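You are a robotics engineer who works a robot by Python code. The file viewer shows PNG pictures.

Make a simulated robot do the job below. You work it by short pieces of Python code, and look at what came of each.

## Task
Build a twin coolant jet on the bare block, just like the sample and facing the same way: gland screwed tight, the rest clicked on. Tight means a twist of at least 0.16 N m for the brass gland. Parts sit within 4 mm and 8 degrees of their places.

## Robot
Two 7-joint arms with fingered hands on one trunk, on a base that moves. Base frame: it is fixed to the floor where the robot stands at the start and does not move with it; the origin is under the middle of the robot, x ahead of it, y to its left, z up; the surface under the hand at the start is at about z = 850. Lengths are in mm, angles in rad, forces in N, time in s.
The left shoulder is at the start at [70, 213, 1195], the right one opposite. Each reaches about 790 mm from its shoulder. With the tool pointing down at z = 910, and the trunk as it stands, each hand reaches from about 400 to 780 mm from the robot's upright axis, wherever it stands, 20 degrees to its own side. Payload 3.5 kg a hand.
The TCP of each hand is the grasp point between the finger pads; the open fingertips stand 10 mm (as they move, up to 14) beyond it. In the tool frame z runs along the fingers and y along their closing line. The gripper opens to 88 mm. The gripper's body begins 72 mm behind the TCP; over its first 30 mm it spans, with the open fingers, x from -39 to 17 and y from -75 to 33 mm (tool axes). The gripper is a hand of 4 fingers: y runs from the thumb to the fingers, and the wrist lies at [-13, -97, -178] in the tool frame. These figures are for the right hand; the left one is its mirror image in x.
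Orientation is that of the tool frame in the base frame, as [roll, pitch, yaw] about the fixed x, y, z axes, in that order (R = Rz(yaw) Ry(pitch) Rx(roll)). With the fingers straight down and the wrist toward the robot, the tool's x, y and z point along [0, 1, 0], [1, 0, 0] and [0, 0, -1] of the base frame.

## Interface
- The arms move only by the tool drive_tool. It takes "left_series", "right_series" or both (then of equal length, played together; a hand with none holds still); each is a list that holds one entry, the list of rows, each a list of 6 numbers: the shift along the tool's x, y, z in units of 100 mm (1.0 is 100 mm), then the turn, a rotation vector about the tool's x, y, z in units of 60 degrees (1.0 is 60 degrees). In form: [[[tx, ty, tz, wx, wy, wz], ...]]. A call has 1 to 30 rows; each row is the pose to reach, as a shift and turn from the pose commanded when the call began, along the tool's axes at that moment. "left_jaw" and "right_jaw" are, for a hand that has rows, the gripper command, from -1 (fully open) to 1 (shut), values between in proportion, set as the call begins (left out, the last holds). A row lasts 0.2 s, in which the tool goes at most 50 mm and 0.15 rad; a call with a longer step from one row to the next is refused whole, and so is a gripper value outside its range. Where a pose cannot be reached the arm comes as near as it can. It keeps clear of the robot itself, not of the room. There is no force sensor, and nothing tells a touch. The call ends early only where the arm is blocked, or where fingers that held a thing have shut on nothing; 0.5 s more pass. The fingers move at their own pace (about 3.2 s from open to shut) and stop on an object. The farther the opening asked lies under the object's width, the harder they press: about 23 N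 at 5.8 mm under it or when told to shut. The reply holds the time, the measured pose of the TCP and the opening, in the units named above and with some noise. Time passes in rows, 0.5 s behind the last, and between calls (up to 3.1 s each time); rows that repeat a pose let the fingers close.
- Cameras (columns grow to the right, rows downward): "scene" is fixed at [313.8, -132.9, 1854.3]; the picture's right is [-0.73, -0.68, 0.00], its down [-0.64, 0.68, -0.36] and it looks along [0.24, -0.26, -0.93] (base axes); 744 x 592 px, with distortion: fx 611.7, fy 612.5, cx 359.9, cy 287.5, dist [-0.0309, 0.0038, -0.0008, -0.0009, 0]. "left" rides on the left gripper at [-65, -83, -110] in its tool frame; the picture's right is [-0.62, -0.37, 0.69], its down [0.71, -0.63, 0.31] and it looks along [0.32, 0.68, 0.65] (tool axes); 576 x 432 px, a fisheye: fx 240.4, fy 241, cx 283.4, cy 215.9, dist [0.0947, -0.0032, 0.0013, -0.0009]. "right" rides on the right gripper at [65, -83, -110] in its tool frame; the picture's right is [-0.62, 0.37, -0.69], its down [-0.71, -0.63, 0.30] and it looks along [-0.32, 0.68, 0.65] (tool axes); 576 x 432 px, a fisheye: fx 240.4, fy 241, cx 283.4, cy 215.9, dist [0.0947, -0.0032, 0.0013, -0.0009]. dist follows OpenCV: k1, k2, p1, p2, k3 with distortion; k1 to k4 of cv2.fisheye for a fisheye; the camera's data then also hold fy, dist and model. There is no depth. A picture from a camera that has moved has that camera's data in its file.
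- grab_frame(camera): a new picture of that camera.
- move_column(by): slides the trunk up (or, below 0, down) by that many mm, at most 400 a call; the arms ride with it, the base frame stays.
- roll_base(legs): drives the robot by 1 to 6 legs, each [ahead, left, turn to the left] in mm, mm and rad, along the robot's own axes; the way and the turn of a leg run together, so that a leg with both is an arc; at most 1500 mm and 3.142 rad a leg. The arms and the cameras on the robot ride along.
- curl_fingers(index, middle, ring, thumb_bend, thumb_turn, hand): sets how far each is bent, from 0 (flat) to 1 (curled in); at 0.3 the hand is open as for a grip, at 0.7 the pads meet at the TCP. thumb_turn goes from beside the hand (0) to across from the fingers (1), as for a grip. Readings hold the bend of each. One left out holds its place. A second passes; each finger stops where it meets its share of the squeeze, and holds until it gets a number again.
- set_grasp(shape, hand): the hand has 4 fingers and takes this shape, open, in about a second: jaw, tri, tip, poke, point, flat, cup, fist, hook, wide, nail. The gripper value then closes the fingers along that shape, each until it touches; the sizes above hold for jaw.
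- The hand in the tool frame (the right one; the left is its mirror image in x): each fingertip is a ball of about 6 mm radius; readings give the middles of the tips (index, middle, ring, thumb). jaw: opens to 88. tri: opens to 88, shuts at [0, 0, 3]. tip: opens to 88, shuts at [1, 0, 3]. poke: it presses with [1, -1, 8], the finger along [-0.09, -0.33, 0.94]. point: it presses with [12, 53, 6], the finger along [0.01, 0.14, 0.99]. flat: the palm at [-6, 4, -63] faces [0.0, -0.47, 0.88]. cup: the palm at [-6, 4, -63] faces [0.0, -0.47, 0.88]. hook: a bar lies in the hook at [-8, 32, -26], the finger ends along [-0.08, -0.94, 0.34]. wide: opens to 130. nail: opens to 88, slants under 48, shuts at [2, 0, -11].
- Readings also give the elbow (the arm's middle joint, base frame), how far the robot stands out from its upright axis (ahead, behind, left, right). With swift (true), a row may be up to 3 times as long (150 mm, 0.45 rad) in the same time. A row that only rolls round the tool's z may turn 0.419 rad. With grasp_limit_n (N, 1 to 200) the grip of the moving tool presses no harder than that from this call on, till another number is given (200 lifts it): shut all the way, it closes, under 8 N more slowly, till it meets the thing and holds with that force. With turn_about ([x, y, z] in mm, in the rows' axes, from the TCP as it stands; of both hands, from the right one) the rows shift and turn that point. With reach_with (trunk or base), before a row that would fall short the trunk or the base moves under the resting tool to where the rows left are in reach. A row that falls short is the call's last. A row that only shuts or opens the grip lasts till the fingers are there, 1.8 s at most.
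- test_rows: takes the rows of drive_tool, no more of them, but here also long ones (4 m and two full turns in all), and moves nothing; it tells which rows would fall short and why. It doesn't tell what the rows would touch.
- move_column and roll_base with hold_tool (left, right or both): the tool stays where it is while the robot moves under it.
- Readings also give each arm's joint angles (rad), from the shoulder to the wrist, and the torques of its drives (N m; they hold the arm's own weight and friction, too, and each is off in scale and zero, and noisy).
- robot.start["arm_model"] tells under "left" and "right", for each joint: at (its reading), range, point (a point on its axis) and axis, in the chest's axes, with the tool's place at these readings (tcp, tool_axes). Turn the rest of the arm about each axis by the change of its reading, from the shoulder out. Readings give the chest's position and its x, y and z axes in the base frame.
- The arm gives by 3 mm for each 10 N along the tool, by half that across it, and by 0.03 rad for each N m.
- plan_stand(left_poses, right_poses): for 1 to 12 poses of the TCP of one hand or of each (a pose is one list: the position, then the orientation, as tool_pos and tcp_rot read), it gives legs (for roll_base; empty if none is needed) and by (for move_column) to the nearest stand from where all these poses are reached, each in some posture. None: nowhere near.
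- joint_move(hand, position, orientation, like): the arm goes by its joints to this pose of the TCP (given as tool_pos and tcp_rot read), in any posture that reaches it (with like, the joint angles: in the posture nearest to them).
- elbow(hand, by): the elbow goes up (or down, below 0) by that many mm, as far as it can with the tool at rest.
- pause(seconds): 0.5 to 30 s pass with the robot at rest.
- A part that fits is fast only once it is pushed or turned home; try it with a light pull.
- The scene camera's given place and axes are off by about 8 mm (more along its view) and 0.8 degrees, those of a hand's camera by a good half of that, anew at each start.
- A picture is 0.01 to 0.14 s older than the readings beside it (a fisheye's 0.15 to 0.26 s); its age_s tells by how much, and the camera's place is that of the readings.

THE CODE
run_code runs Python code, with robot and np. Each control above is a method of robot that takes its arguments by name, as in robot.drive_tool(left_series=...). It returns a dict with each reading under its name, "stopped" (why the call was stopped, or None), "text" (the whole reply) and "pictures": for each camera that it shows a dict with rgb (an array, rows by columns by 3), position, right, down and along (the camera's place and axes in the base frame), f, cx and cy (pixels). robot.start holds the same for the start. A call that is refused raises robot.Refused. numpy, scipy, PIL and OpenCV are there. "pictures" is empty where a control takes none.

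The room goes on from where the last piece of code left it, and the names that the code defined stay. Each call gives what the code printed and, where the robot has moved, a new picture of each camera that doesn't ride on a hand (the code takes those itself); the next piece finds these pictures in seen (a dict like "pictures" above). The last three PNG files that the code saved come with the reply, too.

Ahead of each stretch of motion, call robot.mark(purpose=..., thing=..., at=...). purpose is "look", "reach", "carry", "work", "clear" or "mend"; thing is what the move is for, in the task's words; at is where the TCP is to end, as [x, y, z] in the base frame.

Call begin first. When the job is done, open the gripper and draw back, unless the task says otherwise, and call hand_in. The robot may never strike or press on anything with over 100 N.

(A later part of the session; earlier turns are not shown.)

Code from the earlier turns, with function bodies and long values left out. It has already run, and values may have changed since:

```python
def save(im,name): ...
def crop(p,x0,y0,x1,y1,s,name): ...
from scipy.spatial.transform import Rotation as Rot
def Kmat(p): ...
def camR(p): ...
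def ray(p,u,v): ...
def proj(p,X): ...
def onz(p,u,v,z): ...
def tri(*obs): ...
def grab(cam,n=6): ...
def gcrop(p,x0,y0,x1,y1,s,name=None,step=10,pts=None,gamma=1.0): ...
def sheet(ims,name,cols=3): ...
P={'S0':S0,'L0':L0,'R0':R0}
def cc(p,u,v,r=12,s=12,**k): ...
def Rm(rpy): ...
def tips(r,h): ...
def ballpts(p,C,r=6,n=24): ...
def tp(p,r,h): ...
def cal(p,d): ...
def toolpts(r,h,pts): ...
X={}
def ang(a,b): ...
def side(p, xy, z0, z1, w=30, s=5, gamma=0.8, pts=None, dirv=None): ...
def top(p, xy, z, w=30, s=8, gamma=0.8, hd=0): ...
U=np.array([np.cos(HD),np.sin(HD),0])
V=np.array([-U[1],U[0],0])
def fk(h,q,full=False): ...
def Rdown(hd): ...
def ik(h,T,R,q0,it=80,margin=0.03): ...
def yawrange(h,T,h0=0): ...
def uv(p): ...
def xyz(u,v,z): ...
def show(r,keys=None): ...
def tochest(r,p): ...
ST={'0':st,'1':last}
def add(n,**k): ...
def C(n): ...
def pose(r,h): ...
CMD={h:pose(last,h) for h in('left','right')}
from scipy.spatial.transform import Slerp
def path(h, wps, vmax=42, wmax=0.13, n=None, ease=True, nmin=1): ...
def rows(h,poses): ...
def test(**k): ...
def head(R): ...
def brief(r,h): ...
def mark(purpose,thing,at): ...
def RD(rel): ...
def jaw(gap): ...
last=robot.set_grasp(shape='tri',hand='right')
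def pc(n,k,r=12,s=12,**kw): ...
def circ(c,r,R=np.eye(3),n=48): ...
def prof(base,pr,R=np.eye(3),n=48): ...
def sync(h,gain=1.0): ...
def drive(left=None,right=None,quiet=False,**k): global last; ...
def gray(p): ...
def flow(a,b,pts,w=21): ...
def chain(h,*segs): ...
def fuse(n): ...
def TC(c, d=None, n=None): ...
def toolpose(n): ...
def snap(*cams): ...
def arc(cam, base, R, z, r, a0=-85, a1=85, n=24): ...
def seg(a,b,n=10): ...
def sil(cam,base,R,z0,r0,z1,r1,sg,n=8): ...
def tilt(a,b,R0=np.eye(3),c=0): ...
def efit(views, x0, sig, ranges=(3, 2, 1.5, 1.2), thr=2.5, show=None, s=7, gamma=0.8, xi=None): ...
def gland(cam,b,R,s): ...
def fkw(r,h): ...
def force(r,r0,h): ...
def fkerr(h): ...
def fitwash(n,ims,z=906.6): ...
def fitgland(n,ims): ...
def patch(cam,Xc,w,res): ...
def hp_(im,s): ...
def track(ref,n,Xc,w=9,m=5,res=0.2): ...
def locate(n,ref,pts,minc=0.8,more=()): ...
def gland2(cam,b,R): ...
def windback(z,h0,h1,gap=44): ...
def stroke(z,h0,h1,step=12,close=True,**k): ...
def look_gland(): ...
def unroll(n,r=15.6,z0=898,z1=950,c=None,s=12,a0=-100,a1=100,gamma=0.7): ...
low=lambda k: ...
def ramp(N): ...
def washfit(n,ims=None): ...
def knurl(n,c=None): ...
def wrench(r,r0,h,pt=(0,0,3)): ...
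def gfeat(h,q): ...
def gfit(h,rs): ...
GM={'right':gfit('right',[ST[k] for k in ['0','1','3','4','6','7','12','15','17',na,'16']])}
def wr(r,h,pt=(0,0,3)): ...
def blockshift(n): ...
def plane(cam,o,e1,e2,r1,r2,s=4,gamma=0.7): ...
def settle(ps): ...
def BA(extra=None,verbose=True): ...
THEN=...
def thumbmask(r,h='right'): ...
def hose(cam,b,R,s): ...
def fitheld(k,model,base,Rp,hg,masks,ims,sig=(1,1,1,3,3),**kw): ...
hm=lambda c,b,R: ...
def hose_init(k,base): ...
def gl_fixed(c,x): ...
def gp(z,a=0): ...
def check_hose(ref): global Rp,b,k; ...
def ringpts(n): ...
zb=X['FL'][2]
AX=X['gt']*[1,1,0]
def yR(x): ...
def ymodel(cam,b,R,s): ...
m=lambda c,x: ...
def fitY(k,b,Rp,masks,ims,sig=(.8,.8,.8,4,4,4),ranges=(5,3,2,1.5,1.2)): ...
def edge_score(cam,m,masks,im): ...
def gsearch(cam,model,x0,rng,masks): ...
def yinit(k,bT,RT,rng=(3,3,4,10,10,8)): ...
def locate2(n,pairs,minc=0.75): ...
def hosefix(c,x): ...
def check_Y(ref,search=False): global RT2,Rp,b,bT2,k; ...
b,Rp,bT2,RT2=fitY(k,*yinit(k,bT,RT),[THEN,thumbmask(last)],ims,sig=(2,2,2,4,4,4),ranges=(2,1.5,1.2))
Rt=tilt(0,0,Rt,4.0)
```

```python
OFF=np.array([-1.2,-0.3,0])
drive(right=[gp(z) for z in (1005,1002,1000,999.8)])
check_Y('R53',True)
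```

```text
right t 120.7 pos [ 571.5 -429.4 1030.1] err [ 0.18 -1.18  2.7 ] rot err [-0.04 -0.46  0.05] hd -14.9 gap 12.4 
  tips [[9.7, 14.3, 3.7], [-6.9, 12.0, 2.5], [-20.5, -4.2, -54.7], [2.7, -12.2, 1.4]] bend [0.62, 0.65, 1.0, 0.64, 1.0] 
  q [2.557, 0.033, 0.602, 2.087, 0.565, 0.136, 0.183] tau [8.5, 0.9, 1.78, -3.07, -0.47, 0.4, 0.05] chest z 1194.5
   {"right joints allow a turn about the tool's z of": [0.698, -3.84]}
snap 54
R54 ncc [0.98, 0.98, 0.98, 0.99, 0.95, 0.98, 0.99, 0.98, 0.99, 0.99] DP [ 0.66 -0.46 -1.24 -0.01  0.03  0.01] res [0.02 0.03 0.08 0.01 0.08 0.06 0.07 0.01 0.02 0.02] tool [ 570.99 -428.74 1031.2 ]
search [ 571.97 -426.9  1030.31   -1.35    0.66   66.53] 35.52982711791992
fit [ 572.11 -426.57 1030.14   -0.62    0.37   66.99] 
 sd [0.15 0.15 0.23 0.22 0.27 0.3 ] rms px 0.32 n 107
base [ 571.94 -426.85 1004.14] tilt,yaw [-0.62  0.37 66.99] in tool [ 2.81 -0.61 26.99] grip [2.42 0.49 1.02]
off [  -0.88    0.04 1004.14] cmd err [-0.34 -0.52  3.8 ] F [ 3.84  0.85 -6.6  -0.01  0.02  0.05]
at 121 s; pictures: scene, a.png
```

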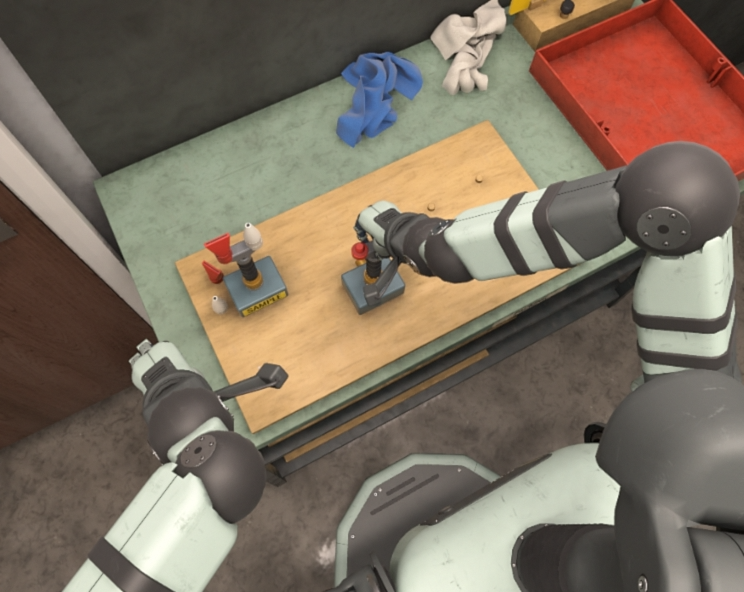

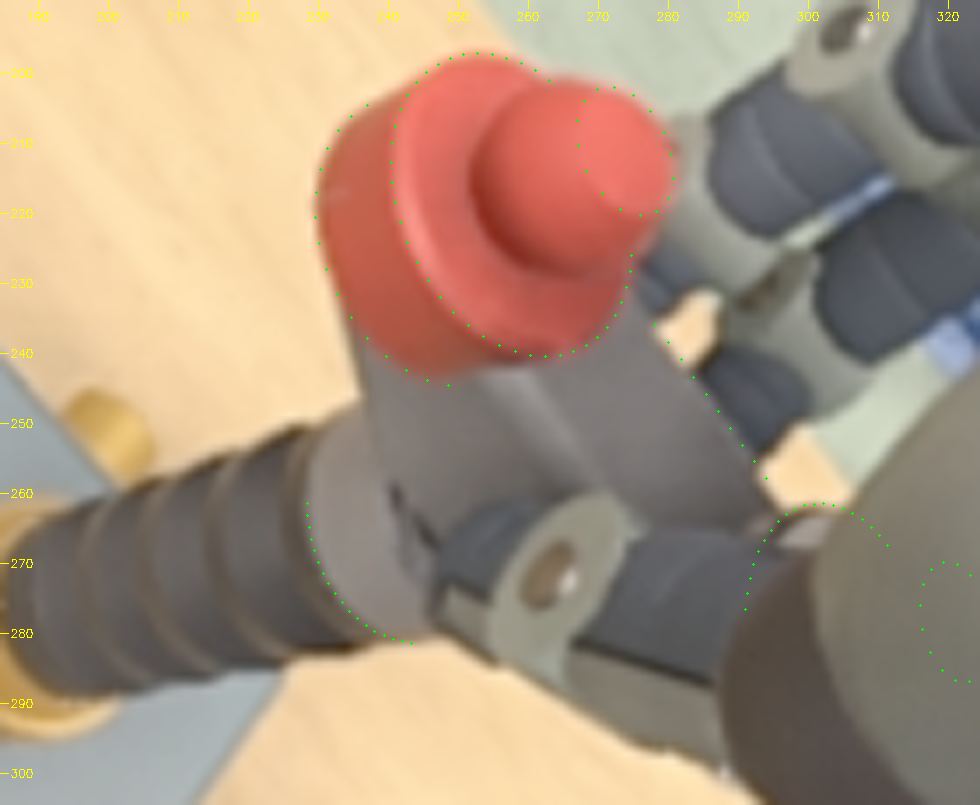

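```python
def hand_spheres(h,gap=44):
    y=gap/2+6;S_=[]
    def line(a,b,r,n=5): S_.extend([(*p,r) for p in np.linspace(a,b,n)])
    for x0,x1 in((5,9),(-9,-10),(-23,-30)): line((x0,y,3),((x0+x1)/2,y*0.45+32,-33),8);line(((x0+x1)/2,y*0.45+32,-33),(x1,27,-74),9)
    line((0,-y,2),(0,-35,-45),9);line((0,-33,-55),(0,-25,-80),16)
    for x in(2,-11,-24): line((x,18,-80),(x,-50,-115),17,7)
    S_+=[(-13,-64,-134,44),(-13,-97,-178,44),(70,-92,-119,26)];line((20,-70,-130),(65,-88,-122),14)
    A=np.array(S_,float)
    if h=='left': A[:,0]*=-1
    return A
SA=(X['sFL']+X['sFR']+X['sBL']+X['sBR'])/4*[1,1,0]
def jet_spheres(A,ex,red=True,white=True):
    o=[(*(A+[0,0,z]),15.6 if z<930 else 12.4) for z in range(906,1030,8)]
    for s in(-1,1): o+=[(*(A+s*24*ex+[0,0,z]),12.5) for z in (1033,1040)]
    if white: o+=[(*(A-24*ex+[0,0,z]),r) for z,r in((1050,12.5),(1062,11.5),(1073,8.5),(1085,5))]
    if red: o+=[(*(A+24*ex+[0,0,1050]),12.5)]+[(*(A+(24+a)*ex+[0,0,z]),r) for z,r,w in((1063,10,4),(1075,6.5,10),(1086,4,16)) for a in np.linspace(-w,w,5)]
    return np.array(o)
def box_spheres(A): return np.array([(*(A+a*U+b*V+[0,0,z]),1) for a in np.linspace(-33,33,15) for b in np.linspace(-43,43,19) for z in (865,876,888,899) if z==899 or abs(a)==33 or abs(b)==43])
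RB=(X['rA']+X['rB'])/2*[1,1,0];WB=X['w']*[1,1,0];d=X['rA']-X['rB'];ra=np.degrees(np.arctan2(d[1],d[0]));Rh=ra-90+19
print(uv(RB),uv(WB),uv(SA),ra,Rh)
OBS={'sample':jet_spheres(SA,V),'sblock':box_spheres(SA),'white':np.array([(*(WB+[0,0,z]),r) for z,r in((868,12.5),(882,11.5),(893,8.5),(904,5))]),'build':jet_spheres(AX,V,False,False)}
def clear(h,ps,names,gap=44,extra=None):
    A=hand_spheres(h,gap);out={}
    if extra is not None: A=np.vstack([A,extra])
    Q=[CMD[h]]+list(ps);fine=[]
    for a,b_ in zip(Q,Q[1:]):
        sl=Slerp([0,1],Rot.from_matrix([a[1],b_[1]]));fine+=[(a[0]+(b_[0]-a[0])*s,sl(s).as_matrix()) for s in(.25,.5,.75,1)]
    for nm in names:
        O=OBS[nm];best=(1e9,)
        for i,(p,R) in enumerate(fine):
            W=p+A[:,:3]@R.T;D=np.linalg.norm(W[:,None]-O[None,:,:3],axis=2)-A[:,3:4]-O[None,:,3]
            if D.min()<best[0]: best=(round(D.min(),1),i//4,A[np.unravel_index(D.argmin(),D.shape)[0]].round().tolist())
        out[nm]=best
    return out
sync('left');print(uv(CMD['left'][0]),head(CMD['left'][1])+19)
RG=RB+[0,0,zb+12.3]
lw=[(xyz(720,110,1085),RD(-25)),(RG+45*V+[0,0,110],RD(Rh)),(RG+8*V+[0,0,62],RD(Rh))]
lp=path('left',lw,vmax=32)
print(len(lp),clear('left',lp+[(RG+[0,0,40],RD(Rh)),(RG,RD(Rh))],['sample','sblock','white']))
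YT=yR([0,0,67])[:,0]
print(test(left=lp+[(RG,RD(Rh)),(RG+[0,0,60],RD(Rh)),(xyz(760,130,1050),RD(-50)),(xyz(640,0,1130),RD(-25)),(AX+24*YT+[0,0,1090],RD(-2)),(AX+24*YT+[0,0,1050],RD(-2))]))
for hd in (-25,-15,0,10):
    keep=CMD['left'];CMD['left']=(WB+40*V+[0,0,1000],RD(hd));print(hd,clear('left',[(WB+10*V+[0,0,935],RD(hd)),(WB+[0,0,915],RD(hd)),(WB+[0,0,873],RD(hd))],['sample','sblock'],38));CMD['left']=keep
```

```text
[827.92  15.76   0.  ] [773.21  32.46   0.  ] [771.17 -37.4    0.  ] 9.130615938228155 -61.86938406177184
[ 576.45   86.8  1159.6 ] 15.345563103113607
14 {'sample': (np.float64(36.8), 14, [-2.0, -5.0, -92.0, 17.0]), 'sblock': (np.float64(23.6), 15, [-5.0, 28.0, 3.0, 8.0]), 'white': (np.float64(20.9), 15, [-0.0, -28.0, 2.0, 9.0])}
left hand would fall short: row 19, 20 (row 19: the arm would meet the other arm; short by 60.0 mm and 0.122 rad; the last pose is in reach with the trunk moved by -150.0 mm; with reach_with the robot looks for a place from which the rows are in reach)
left fingertips at the last pose, as now bent (base frame): [[626.0, -427.0, 1048.0], [632.0, -414.0, 1047.0], [637.0, -401.0, 1050.0], [535.0, -387.0, 1049.0]]
-25 {'sample': (np.float64(22.3), 1, [-2.0, 7.0, -86.0, 17.0]), 'sblock': (np.float64(-3.8), 2, [-6.0, 39.0, -24.0, 8.0])}
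-15 {'sample': (np.float64(22.8), 1, [-2.0, -5.0, -92.0, 17.0]), 'sblock': (np.float64(2.8), 2, [-6.0, 39.0, -24.0, 8.0])}
0 {'sample': (np.float64(20.9), 1, [-2.0, -16.0, -98.0, 17.0]), 'sblock': (np.float64(12.1), 2, [-6.0, 34.0, -15.0, 8.0])}
10 {'sample': (np.float64(18.3), 1, [-2.0, -16.0, -98.0, 17.0]), 'sblock': (np.float64(12.1), 2, [-0.0, -30.0, -22.0, 9.0])}
at 121 s; pictures: scene
```

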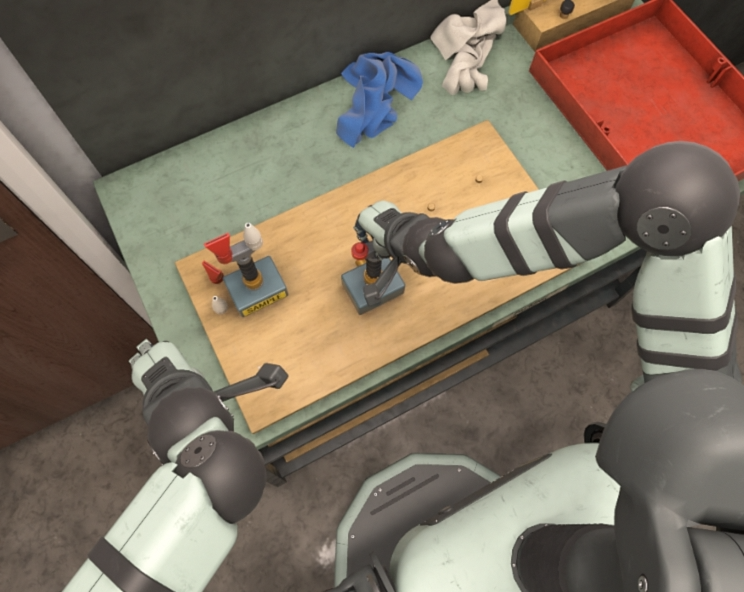

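```python
RP=xyz(590,-430,1010)
mark('clear','grey Y piece',RP)
OFF=np.array([-1.8,-0.5,0])
drive(right=[gp(1004.2)]*6,right_jaw=jaw(48))
assert last['right_finger_gap']>36
p,R=CMD['right']
rw=[(p+[0,0,20],R),(p+[0,0,48],RD(5)),(p-70*V-20*U+[0,0,55],RD(18)),(RP,RD(52))]
N=max(len(path('right',rw,vmax=30)),len(lp))+1
rp=path('right',rw,vmax=30,n=N);lp=path('left',lw,vmax=32,n=N)
print(N,clear('right',rp,['build'],48))
mark('reach','red flat nozzle',RG)
drive(left=settle(settle(lp)),right=settle(settle(rp)),left_jaw=jaw(50))
nr=snap('right','left','scene')
for k,f in(('L'+nr,'l.png'),('R'+nr,'r.png')): gcrop(P[k],0,0,576,432,2,f,step=50,pts=proj(C(k),np.array(list(X.values()))))
```

```text
right t 122.3 pos [ 569.6 -428.  1030.3] err [-1.12  0.42 -1.5 ] rot err [ 0.1  -0.14  0.27] hd -14.7 gap 47.1 
  tips [[7.3, 30.9, 3.2], [-8.0, 29.0, 3.1], [-21.2, -6.4, -46.9], [0.2, -29.7, 3.2]] bend [0.47, 0.49, 0.95, 0.49, 1.0] 
  q [2.562, 0.037, 0.604, 2.094, 0.564, 0.133, 0.18] tau [11.42, 2.85, 1.49, -3.05, 0.21, 0.46, 0.05] chest z 1195.3
   {"right joints allow a turn about the tool's z of": [0.698, -3.84]}
15 {'build': (np.float64(8.7), 0, [5.0, 30.0, 3.0, 8.0])}
left t 126.5 pos [ 790.6 -245.2  935.2] err [0.05 1.88 0.36] rot err [ 0.21  0.38 -0.08] hd -80.9 gap 50.6 
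  tips [[-4.0, 30.5, 3.4], [9.6, 30.7, 2.1], [23.1, 32.4, -0.1], [0.9, -30.9, 3.9]] bend [0.47, 0.47, 0.47, 0.47, 1.0] 
  q [1.803, 0.428, 0.757, 0.991, 0.269, -0.707, -1.552] tau [16.82, -0.49, 4.41, -3.4, -0.7, -0.05, 0.03] chest z 1195.3
right t 126.5 pos [ 418.  -600.3 1009.2] err [ 0.14 -1.64 -0.8 ] rot err [ 0.49 -0.13  0.47] hd 33.5 gap 47.3 
  tips [[7.3, 30.9, 3.2], [-8.0, 29.0, 3.1], [-21.2, -6.4, -46.9], [0.2, -29.7, 3.2]] bend [0.48, 0.49, 0.95, 0.49, 1.0] 
  q [2.969, 0.939, -0.141, 2.189, 0.237, -0.36, -1.51] tau [7.09, -8.42, 4.03, -1.4, -0.87, 0.03, 0.07] chest z 1195.3
   {"left joints allow a turn about the tool's z of": [0.349, -2.094], "right joints allow a turn about the tool's z of": [4.887, -2.443]}
snap 55
at 126 s; pictures: scene, l.png, r.png
```

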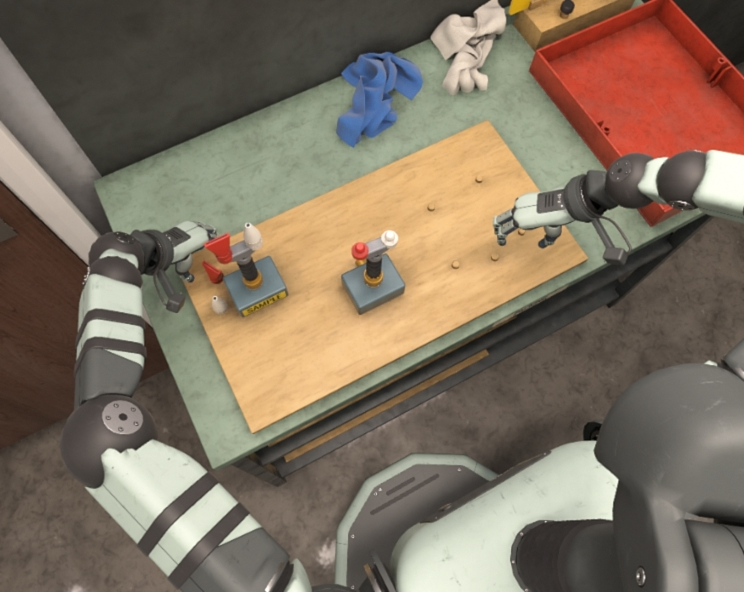

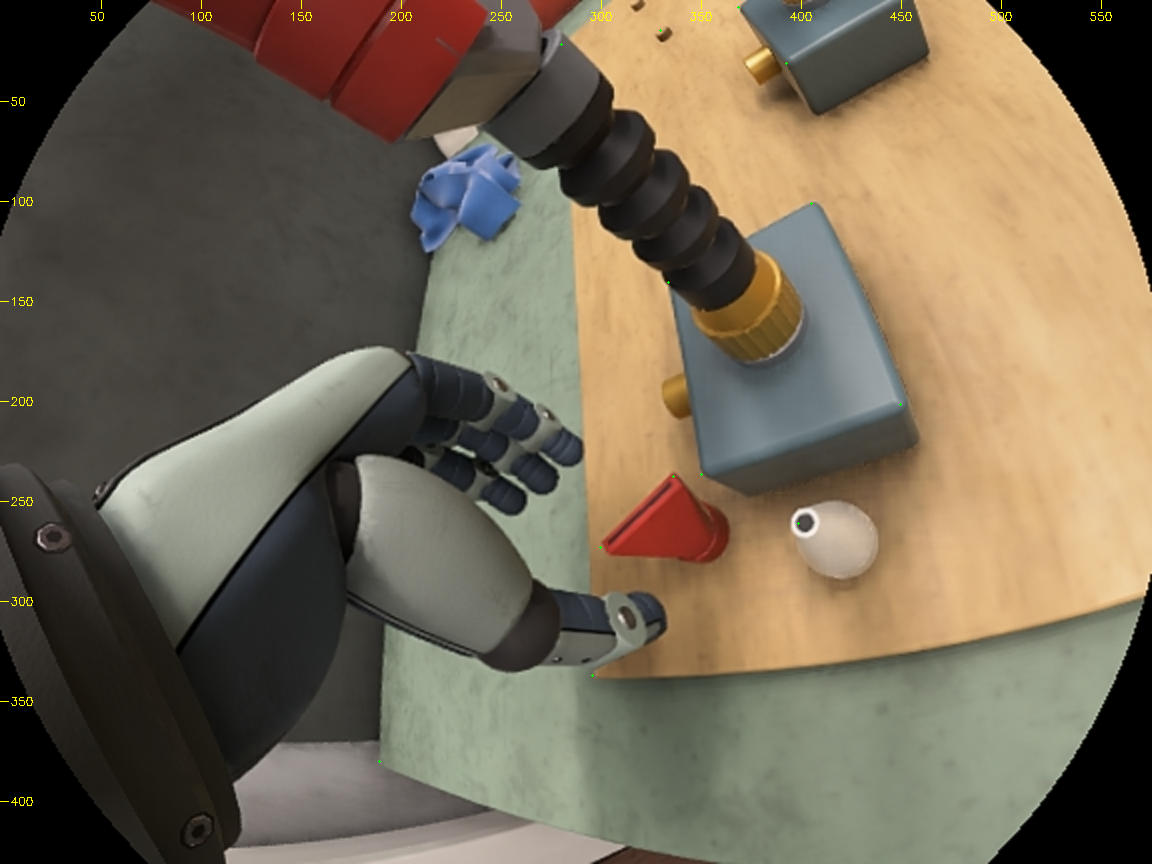

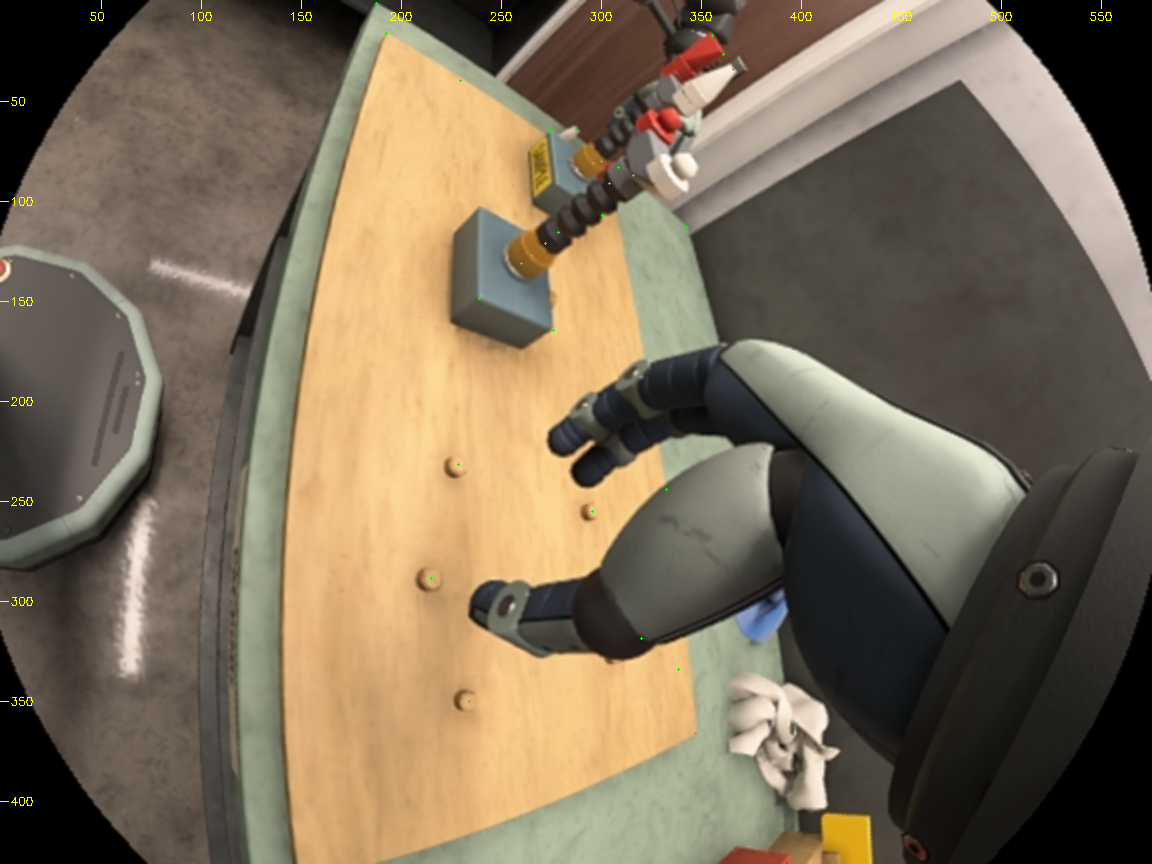

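```python
X['Pr']=AX+24*YT+[0,0,1053.3];X['Pw']=AX-24*YT+[0,0,1053.3]
sheet([pc('L55',k) for k in ['rA','rB','w','sFL','sFR','sBL','BL','tBL','bBL','pegh']]+[pc('S55',k) for k in ['Pr','Pw']],'a.png',4)
sheet([pc('R55',k) for k in ['Pr','Pw','peg1','peg2','peg3','pegh','BR','FL','bFL','bFR','bBR','sw']],'r.png',4)
gcrop(P['L55'],280,220,380,310,10,'l.png',gamma=0.7)
```

```text
at 126 s; pictures: a.png, r.png, l.png
```

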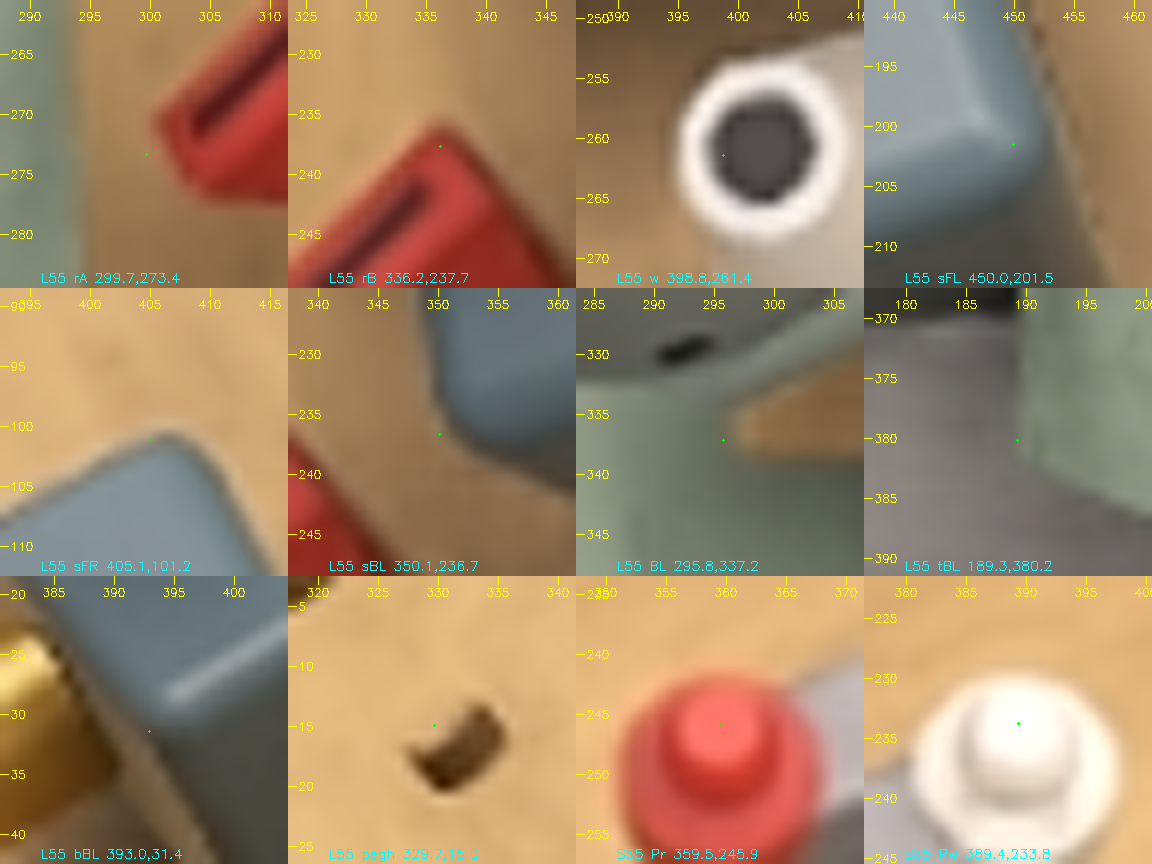

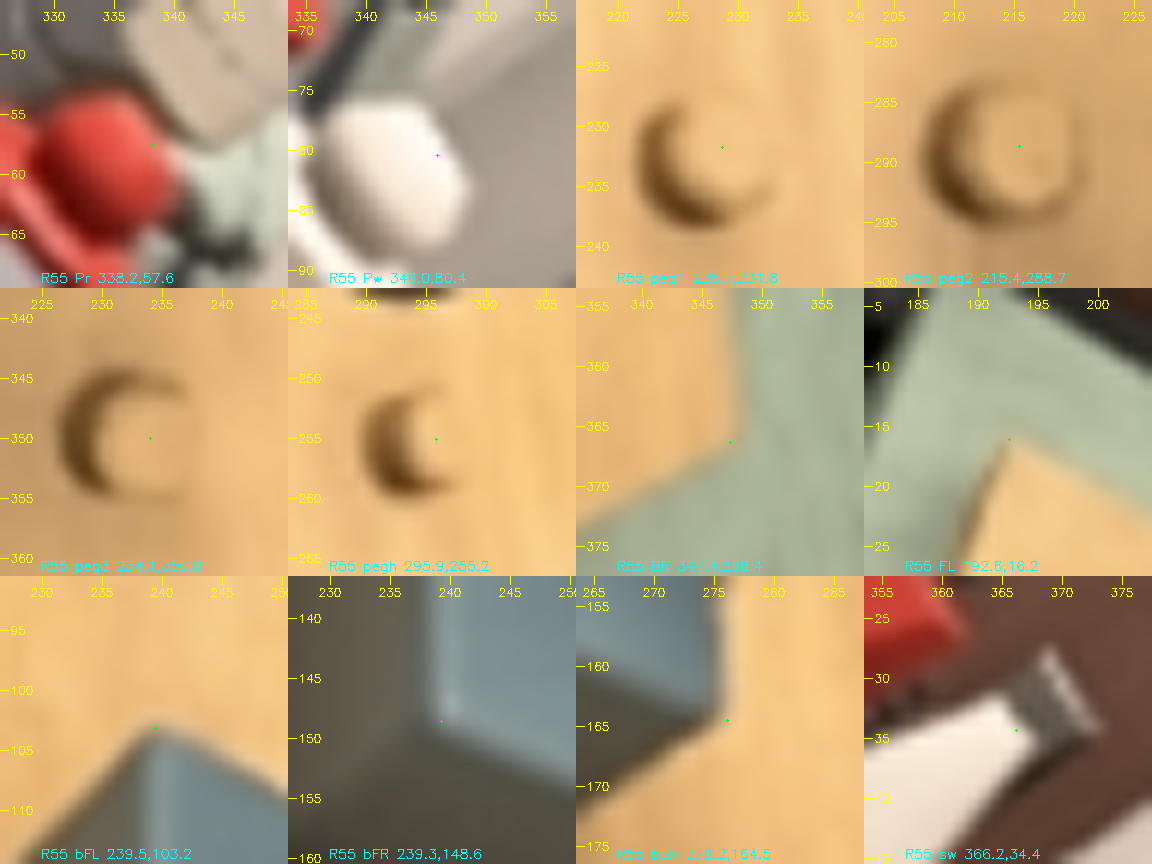

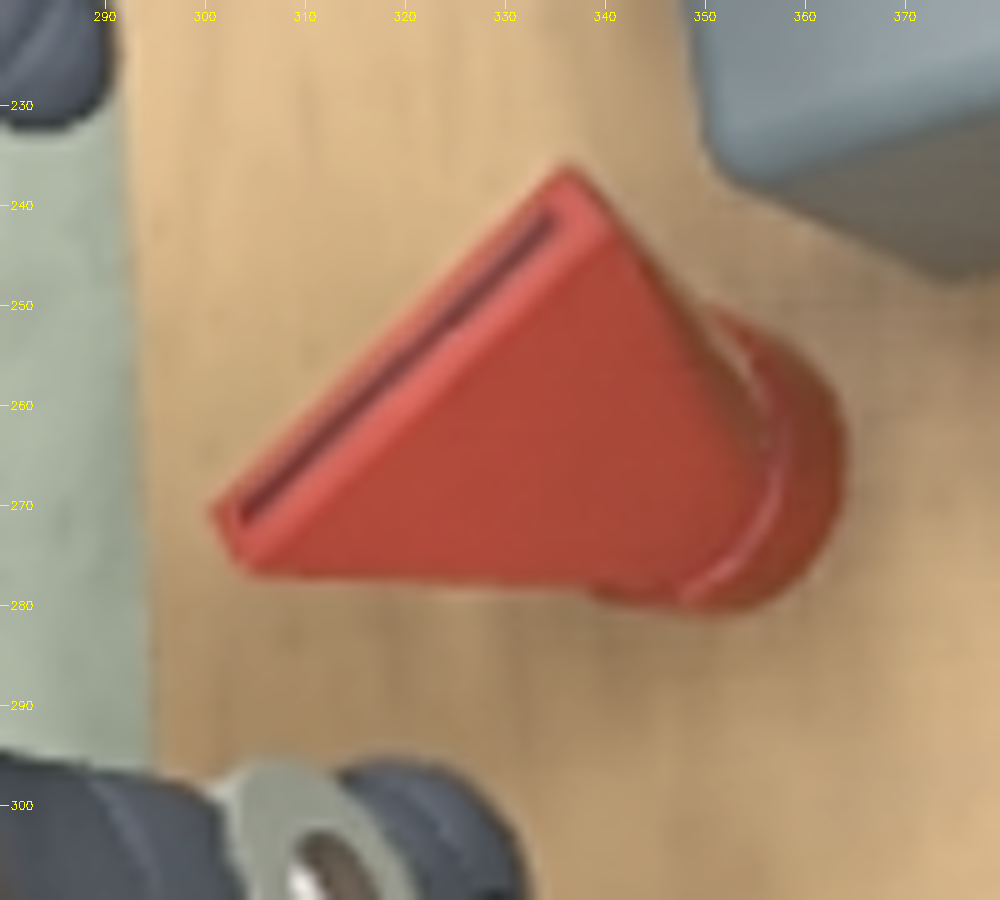

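```python
add('L55',rA=(301.9,273.5),rB=(338.5,238.9),w=(401.9,260.8),sFL=(450.8,202.8),sFR=(407.3,99.8),sBL=(350.9,237.5),BL=(296.9,338.6),tBL=(189.7,382),bBL=(393.3,30.7))
add('S0',Pr=(359.5,245.5),Pw=(389.4,233.4))
add('R55',Pr=(337.7,57.4),Pw=(345.8,80.5),peg1=(228.5,232.4),peg2=(215.7,288.6),peg3=(233.8,349.6),BR=(348.5,366.4),FL=(192.6,16),bFL=(239.5,102.6),bFR=(239,149),bBR=(276,164.3),sw=(366.6,33.6))
BA(verbose=['gt','FL','w','rA','rB','Pr','Pw','sw'])
zb=X['FL'][2];AX=X['gt']*[1,1,0];print(ang('Pw','Pr'),(X['Pr']+X['Pw'])/2)
def rmodel(cam,b,R,s):
    r,hc,ht,a,t,e=s;b=np.array(b);W=lambda x,y,z:b+R@np.array([x,y,z]);d=R.T@(cam['position']-b);sx,sy=np.sign(d[:2])
    o=[arc(cam,b,R,0,r,-85,85,24),sil(cam,b,R,0,r,hc,r,1,4),sil(cam,b,R,0,r,hc,r,-1,4)]
    o+=[seg(W(-a,-sy*t,ht),W(a,-sy*t,ht),16),seg(W(-a,sy*t,ht),W(a,sy*t,ht),12),seg(W(-sx*a,-t,ht),W(-sx*a,t,ht),4)]
    # outlines from the top corners down to the round collar
    for cx,cy in((-sx*a,sy*t),(sx*a,-sy*t)):
        c=W(cx,cy,ht);ring_=circ(W(0,0,hc),r-e,R,180);v=c-cam['position'];m=W(0,0,hc)-cam['position']
        u1=np.cross(v,m);u1/=np.linalg.norm(u1);u2=np.cross(u1,v);u2/=np.linalg.norm(u2);q=ring_-cam['position']
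        an=np.arctan2(q@u1,q@u2);sg=-np.sign((W(0,0,ht)-cam['position'])@u1);w=np.exp((sg*an-(sg*an).max())/2e-4)
        o.append(seg(c,(ring_*w[:,None]).sum(0)/w.sum(),12))
    return o
RB=(X['rA']+X['rB'])/2*[1,1,0];d=X['rA']-X['rB'];ra=np.degrees(np.arctan2(d[1],d[0]));ims=[]
x=efit([(C('L55'),lambda c,x:rmodel(c,[x[0],x[1],zb],yR([0,0,x[2]]),x[3:]),[])],[*RB[:2],ra,12.3,12.5,47,19,2.3,0.6],[2,2,3,.5,.2,1,1,.7,.5],show=ims,s=9)
RS=x[3:];Rb=np.array([x[0],x[1],zb]);ra=x[2];Rh=ra-90+19;print(toolpose('L55')[0]-CMD['left'][0])
sheet(ims+[gcrop(P['L55'],225,195,345,330,5,pts=np.vstack([ballpts(TC('L'),np.array(c)) for c in last['left_fingertips']]),gamma=0.7)],'a.png',2)
```

```text
sw [ 709.49 -308.41 1087.67] [0.71 0.52 0.72] {'S0': 0.1, 'L0': 0.1, 'R0': 0.2, 'L3': 0.1, 'L33': 0.1, 'R21': 0.2, 'R55': 0.4}
w [ 741.04 -220.91  907.61] [0.74 0.56 0.82] {'S0': 0.4, 'L0': 0.3, 'R0': 0.4, 'R1': 0.1, 'R3': 0.2, 'L3': 0.2, 'L33': 0.1, 'R21': 0.2, 'L55': 0.3}
rA [ 805.98 -251.4   907.27] [0.88 0.65 0.83] {'S0': 0.5, 'L0': 0.4, 'R3': 0.3, 'R4': 0.1, 'R33': 0.5, 'L55': 0.3}
rB [ 769.21 -257.1   907.17] [0.81 0.61 0.83] {'S0': 0.5, 'L0': 0.8, 'R3': 0.2, 'R4': 0.0, 'L55': 0.4}
FL [ 545.31 -111.52  860.55] [0.7  0.63 0.89] {'S0': 0.3, 'L0': 0.2, 'R0': 0.6, 'R3': 0.1, 'L3': 0.0, 'R4': 0.1, 'L33': 0.1, 'R55': 0.0}
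gt [ 572.91 -426.49  946.29] [0.49 0.42 0.7 ] {'R33': 0.5, 'S0': 0.3, 'L33': 0.0, 'R21': 0.3, 'R22': 0.1}
Pr [ 582.57 -404.62 1052.54] [0.78 0.63 0.86] {'S0': 0.2, 'R55': 0.2}
Pw [ 563.97 -449.06 1052.62] [0.79 0.61 0.83] {'S0': 0.1, 'R55': 0.1}
{'S': array([-9.09, -0.52, -5.16,  0.48, -0.1 ,  0.01]), 'L': array([-0.08, -0.9 ,  8.86, -0.35, -0.04, -0.05]), 'R': array([ 0.34,  1.25,  5.87, -0.19,  0.24, -0.12])} 76.61149513004624
{'R21': array([-0.13, -0.59, -0.26,  0.2 ,  0.02,  0.01]), 'R22': array([ 0.3 , -0.43, -0.15,  0.2 ,  0.  , -0.27]), 'L33': array([-0.03,  0.04,  0.1 , -0.02, -0.  , -0.03]), 'R33': array([-0.68,  0.01,  0.  , -0.03, -0.02,  0.07]), 'R44': array([ 0.03,  0.53, -0.2 , -0.03,  0.06, -0.05]), 'L55': array([-0.42,  0.05,  0.55,  0.07, -0.  ,  0.08]), 'R55': array([ 0.35,  0.05,  0.39, -0.03, -0.09,  0.06])}
(np.float64(67.3), np.float64(48.2)) [ 573.27 -426.84 1052.58]
fit [ 788.22 -254.93    8.85   12.49   12.5    45.95   18.96    0.85    0.11] 
 sd [0.16 0.17 0.48 0.14 0.2  0.33 0.23 0.08 0.23] rms px 0.37 n 88
[0.1  1.18 0.66]
at 126 s; pictures: a.png
```

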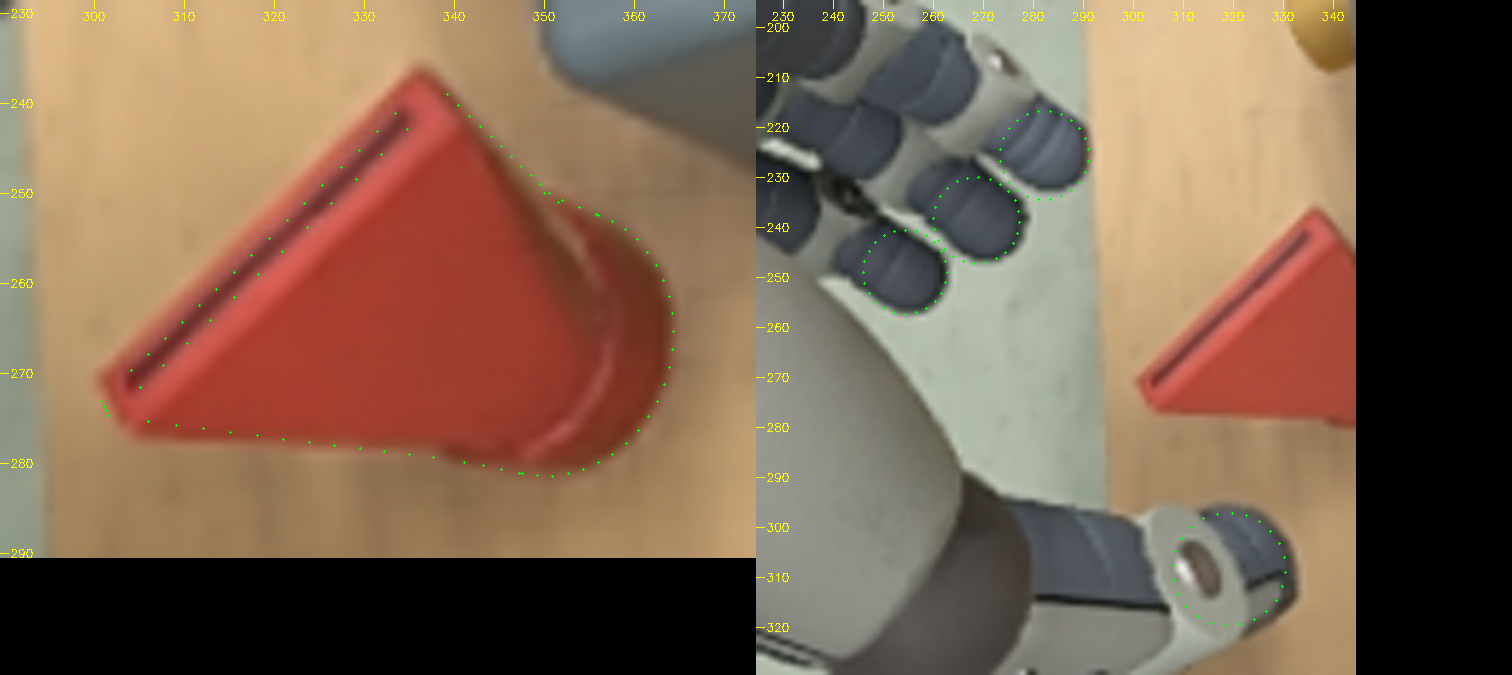

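```python
_rm=rmodel
def rmodel(cam,b,R,s):
    W=lambda x,y,z:np.array(b)+R@np.array([x,y,z])
    return _rm(cam,b,R,s)+[seg(W(-17,y,s[2]),W(17,y,s[2]),10) for y in(-0.8,0.8)]
ims=[]
x=efit([(C('L55'),lambda c,x:rmodel(c,[x[0],x[1],zb],yR([0,0,x[2]]),x[3:]),[])],[*Rb[:2],ra,12.4,12.5,46.3,19,3.0,0.8],[2,2,3,.5,.2,1,1,.3,.5],show=ims,s=7,ranges=(1.5,1.2,1))
RS=x[3:];Rb=np.array([x[0],x[1],zb]);ra=x[2];Rh=ra-90+19
p,R=toolpose('L55');CMD['left']=((p+CMD['left'][0]+[0,.6,.3])/2,R)
GO=np.array([1.7,-0.4,0]);RG=Rb+[0,0,13.2]-RD(Rh)@GO
drive(left=settle(path('left',[(RG+[0,0,42],RD(Rh)),(RG,RD(Rh))],vmax=13)),left_jaw=jaw(40))
n=snap('left');k='L'+n
LR=['w','sFL','sFR','sBL',low('sFL'),low('sBL'),'BL']
locate2(k,[('L55',LR)],0.7);t,R=toolpose(k);print('cmd err',t-CMD['left'][0])
LTHEN=[(566.8-u,v+4) for u,v in THEN]
m=lambda c,x:rmodel(c,[x[0],x[1],zb],yR([0,0,x[2]]),x[3:])
x=efit([(C(k),m,[LTHEN,thumbmask(last,'left')])],[*Rb[:2],ra,*RS],[2,2,3,.3,.2,.5,.5,.3,.5],show=ims,s=6,ranges=(2.5,1.5,1.2))
print(R.T@(np.array([x[0],x[1],zb])-t))
sheet(ims,'a.png',2)
GM['left']=gfit('left',[ST[k] for k in ['0','1','3','33','55',n]]);print(wr(last,'left'))
```

```text
fit [ 788.14 -254.94    8.55   12.48   12.49   45.57   18.78    3.04    0.59] 
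 sd [0.16 0.17 0.42 0.14 0.2  0.32 0.17 0.08 0.21] rms px 0.29 n 108
left t 128.0 pos [ 787.8 -257.3  873.4] err [ 1.28 -1.71 -0.35] rot err [-0.31 -0.1   0.04] hd -81.4 gap 40.2 
  tips [[-5.0, 25.7, 4.4], [8.6, 26.5, 2.8], [23.0, 26.9, 0.3], [-0.2, -26.9, 2.5]] bend [0.51, 0.52, 0.52, 0.51, 1.0] 
  q [1.649, 0.382, 0.759, 0.901, 0.176, -0.66, -1.562] tau [16.89, -0.58, 4.19, -3.03, -0.83, -0.06, 0.08] chest z 1195.3
   {"left joints allow a turn about the tool's z of": [0.349, -1.92]}
snap 56
L56 ncc [0.83, 0.91, 0.87, 0.15, 0.9, 0.38, 0.0] DP [ 0.48  0.45 -1.96 -0.02  0.21  0.08] res [0.05 0.69 0.16 0.44] tool [ 786.43 -255.42  874.82]
cmd err [-0.09  0.17  1.07]
fit [ 788.52 -255.05   10.     12.5    12.48   45.44   18.95    3.27    0.45] 
 sd [0.25 0.13 1.4  0.19 0.2  0.26 0.29 0.13 0.24] rms px 0.47 n 56
[ 2.12 -0.09 14.27]
[ 1.34 -0.17  0.03  0.   -0.22  0.96  2.49 -0.1  -0.09  0.14 -0.16  0.03  0.    0.01] 
res [0.28 0.28 0.09 0.21 0.04 0.02 0.02]
[ 0.03 -0.53 -0.45 -0.    0.    0.02]
at 128 s; pictures: scene, a.png
```

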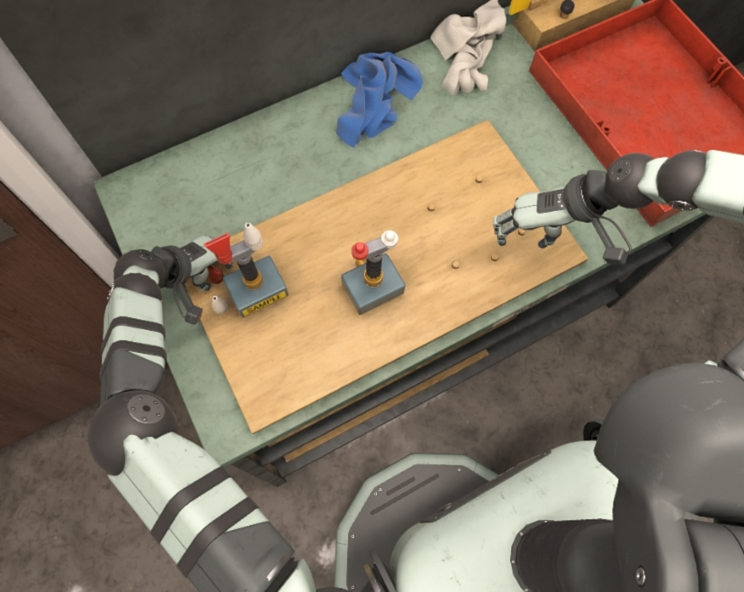

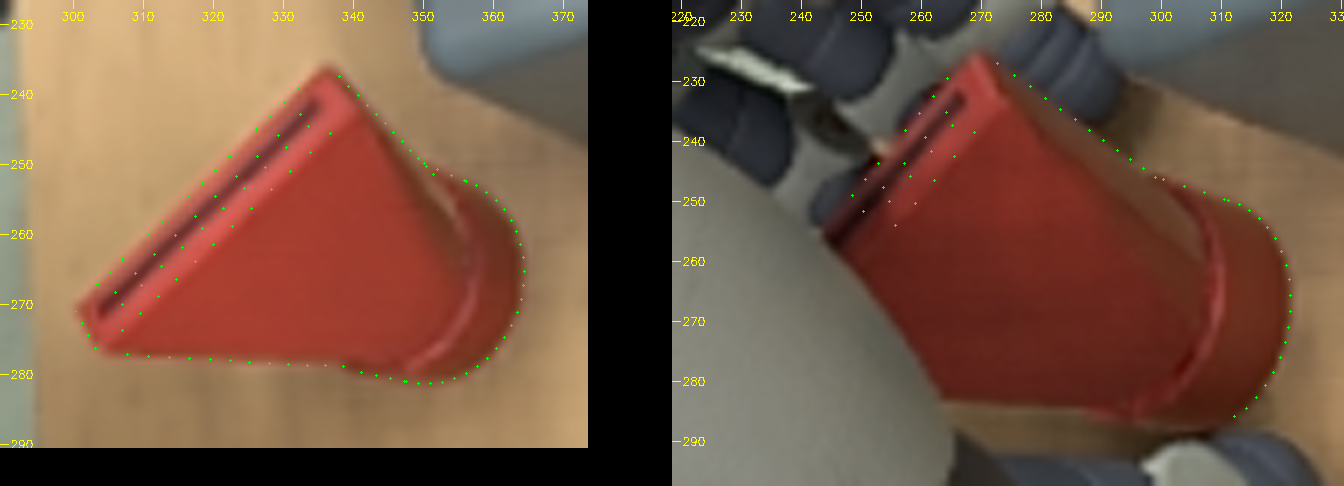

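```python
LTHEN=[(110,220),(170,222),(200,227),(221,236),(237,247),(247,257),(256,269),(264,281),(268,290),(282,293),(282,340),(110,340)]
p,R=CMD['left']
drive(left=[(p-[0,0,1.8],R)]*8,left_jaw=1.0)
n=snap('left');k='L'+n
locate2(k,[('L56',LR[:5])],0.7);ims=[]
def fitR(k,b,Rp,ims,sig=(1,1,1,4,4,5),search=True,views=()):
    masks=[LTHEN,thumbmask(ST[k[1:]],'left')];rv=np.degrees(np.cross([0,0,1],Rp[:,2]));e0=tilt(*rv[:2]).T@Rp[:,0]
    x0=[*(b+10*Rp[:,2]),*rv[:2],np.degrees(np.arctan2(e0[1],e0[0]))];m=lambda c,x:rmodel(c,x[:3]-10*yR(x[3:])[:,2],yR(x[3:]),RS)
    xi=gsearch(C(k),m,x0,[3,3,2.5,8,8,12],masks) if search else None
    y=efit([(C(k),m,masks)]+list(views),x0,sig,show=ims,ranges=(2,1.5,1.2),s=7,xi=xi,gamma=0.6,thr=1.8)
    Rp=yR(y[3:]);b=y[:3]-10*Rp[:,2];t,R=toolpose(k);print('base',b,'tilt,yaw',y[3:],'in tool',R.T@(b-t),'grip',R.T@(y[:3]-t));return b,Rp,R.T@(b-t),R.T@Rp
x=efit([(C('L55'),m,[]),(C('L56'),m,[LTHEN,thumbmask(ST['56'],'left')])],[*Rb[:2],ra,*RS],[2,2,3,.3,.2,.5,.5,.3,.5],ranges=(1.5,1.2));RS=x[3:];Rb=np.array([x[0],x[1],zb]);ra=x[2]
b,Rp,bT,RT=fitR(k,Rb,yR([0,0,ra]),ims);print(wr(last,'left'))
sheet(ims,'a.png',1)
```

```text
left t 130.0 pos [ 786.5 -256.2  871. ] err [-0.02 -0.61 -0.95] rot err [-0.31 -0.1   0.04] hd -81.4 gap 15.5 
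  tips [[-6.0, 14.6, 3.0], [10.3, 15.2, 3.7], [22.9, 8.9, 0.0], [0.2, -14.5, 2.0]] bend [0.63, 0.62, 0.68, 0.61, 1.0] 
  q [1.649, 0.384, 0.757, 0.908, 0.173, -0.654, -1.564] tau [16.95, 0.06, 4.35, -2.73, -0.68, -0.07, 0.08] chest z 1195.3
   {"left joints allow a turn about the tool's z of": [0.349, -1.92]}
snap 57
L57 ncc [0.96, 0.98, 0.99, 0.44, 0.95] DP [-0.23  0.41 -1.04  0.01  0.11  0.04] res [0.16 0.09 0.09 0.35] tool [ 785.77 -255.56  872.58]
fit [ 788.22 -254.98    8.75   12.39   12.47   45.5    18.81    3.09    0.51] 
 sd [0.11 0.1  0.38 0.09 0.2  0.16 0.13 0.07 0.17] rms px 0.41 n 169
search [ 790.68 -257.91  870.34    5.16    0.82    0.99] 22.489578247070312
fit [ 790.33 -257.44  871.12    3.76    0.32    3.59] 
 sd [0.56 0.64 0.98 0.83 0.47 1.55] rms px 0.42 n 51
base [ 790.27 -256.78  861.14] tilt,yaw [3.76 0.32 3.59] in tool [ 4.26  1.82 11.44] grip [4.23 2.52 1.47]
[-0.29 -0.05 -0.33  0.   -0.    0.03]
at 130 s; pictures: scene, a.png
```

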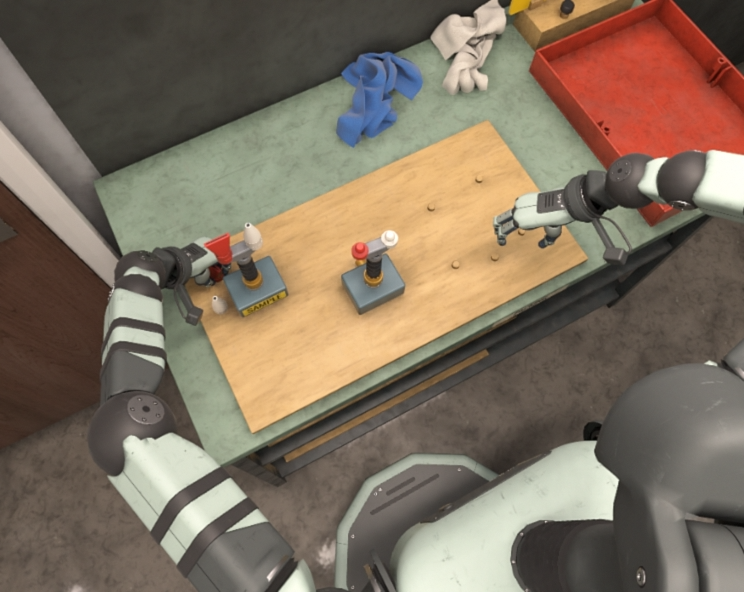

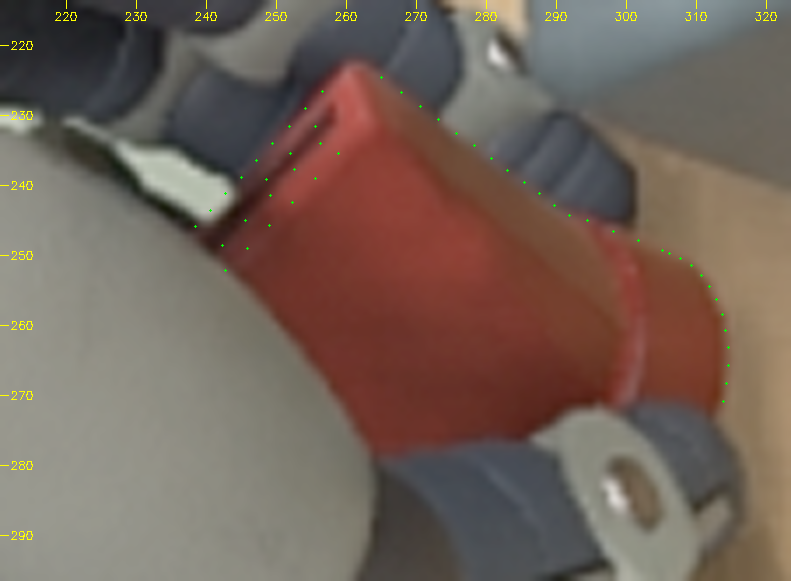

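```python
PR=X['Pr']*[1,1,0];PW=X['Pw']*[1,1,0]
p,R=CMD['left']
ps=[(p+[0,0,4],R),(p+[0,0,12],R)]
keep=CMD['left'];CMD['left']=ps[-1]
ps+=path('left',[(p+[0,0,55]+4*V,R),(xyz(785,75,1010),RD(-48)),(xyz(700,35,1095),RD(-28)),(xyz(680,-110,1110),RD(-8)),(PR+[0,0,1084]-RD(2)@[3,1,0],RD(2))],vmax=32);CMD['left']=keep
held=np.array([[3,1,3,14]]+[[3+a,1,-30,7] for a in(-14,0,14)])
print(len(ps),clear('left',ps,['sample','sblock','white','build'],20,held));r=test(left=ps);print(r)
assert 'every row' in r and min(v[0] for v in clear('left',ps,['sample','sblock','white','build'],20,held).values())>8
mark('carry','red flat nozzle',PR+[0,0,1052])
drive(left=settle(settle(ps)))
n=snap('left','right','scene');k='L'+n
gcrop(P[k],0,0,576,432,2,'l.png',step=50,pts=proj(C(k),np.array(list(X.values()))))
sheet([gcrop(P['R'+n],305,0,395,100,8,gamma=0.7),gcrop(P['S'+n],325,200,405,290,8,gamma=0.7)],'r.png',2)
sheet([pc(k,a) for a in ['Pr','Pw','bFL','bFR','bBL','bBR','peg1','pegh']],'a.png',4)
```

```text
21 {'sample': (np.float64(14.3), 10, [-7.0, 39.0, -33.0, 9.0]), 'sblock': (np.float64(6.3), 0, [-11.0, 1.0, -30.0, 7.0]), 'white': (np.float64(23.4), 0, [-0.0, -26.0, -22.0, 9.0]), 'build': (np.float64(14.5), 20, [3.0, 1.0, 3.0, 14.0])}
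every row is in reach
left fingertips at the last pose, as now bent (base frame): [[592.0, -418.0, 1080.0], [597.0, -403.0, 1080.0], [595.0, -389.0, 1083.0], [567.0, -404.0, 1081.0]]
Traceback (most recent call last):
  File "code84", line 9, in <module>
    assert 'every row' in r and min(v[0] for v in clear('left',ps,['sample','sblock','white','build'],20,held).values())>8
           ^^^^^^^^^^^^^^^^^^^^^^^^^^^^^^^^^^^^^^^^^^^^^^^^^^^^^^^^^^^^^^^^^^^^^^^^^^^^^^^^^^^^^^^^^^^^^^^^^^^^^^^^^^^^^^^
AssertionError
at 130 s; pictures: scene
```

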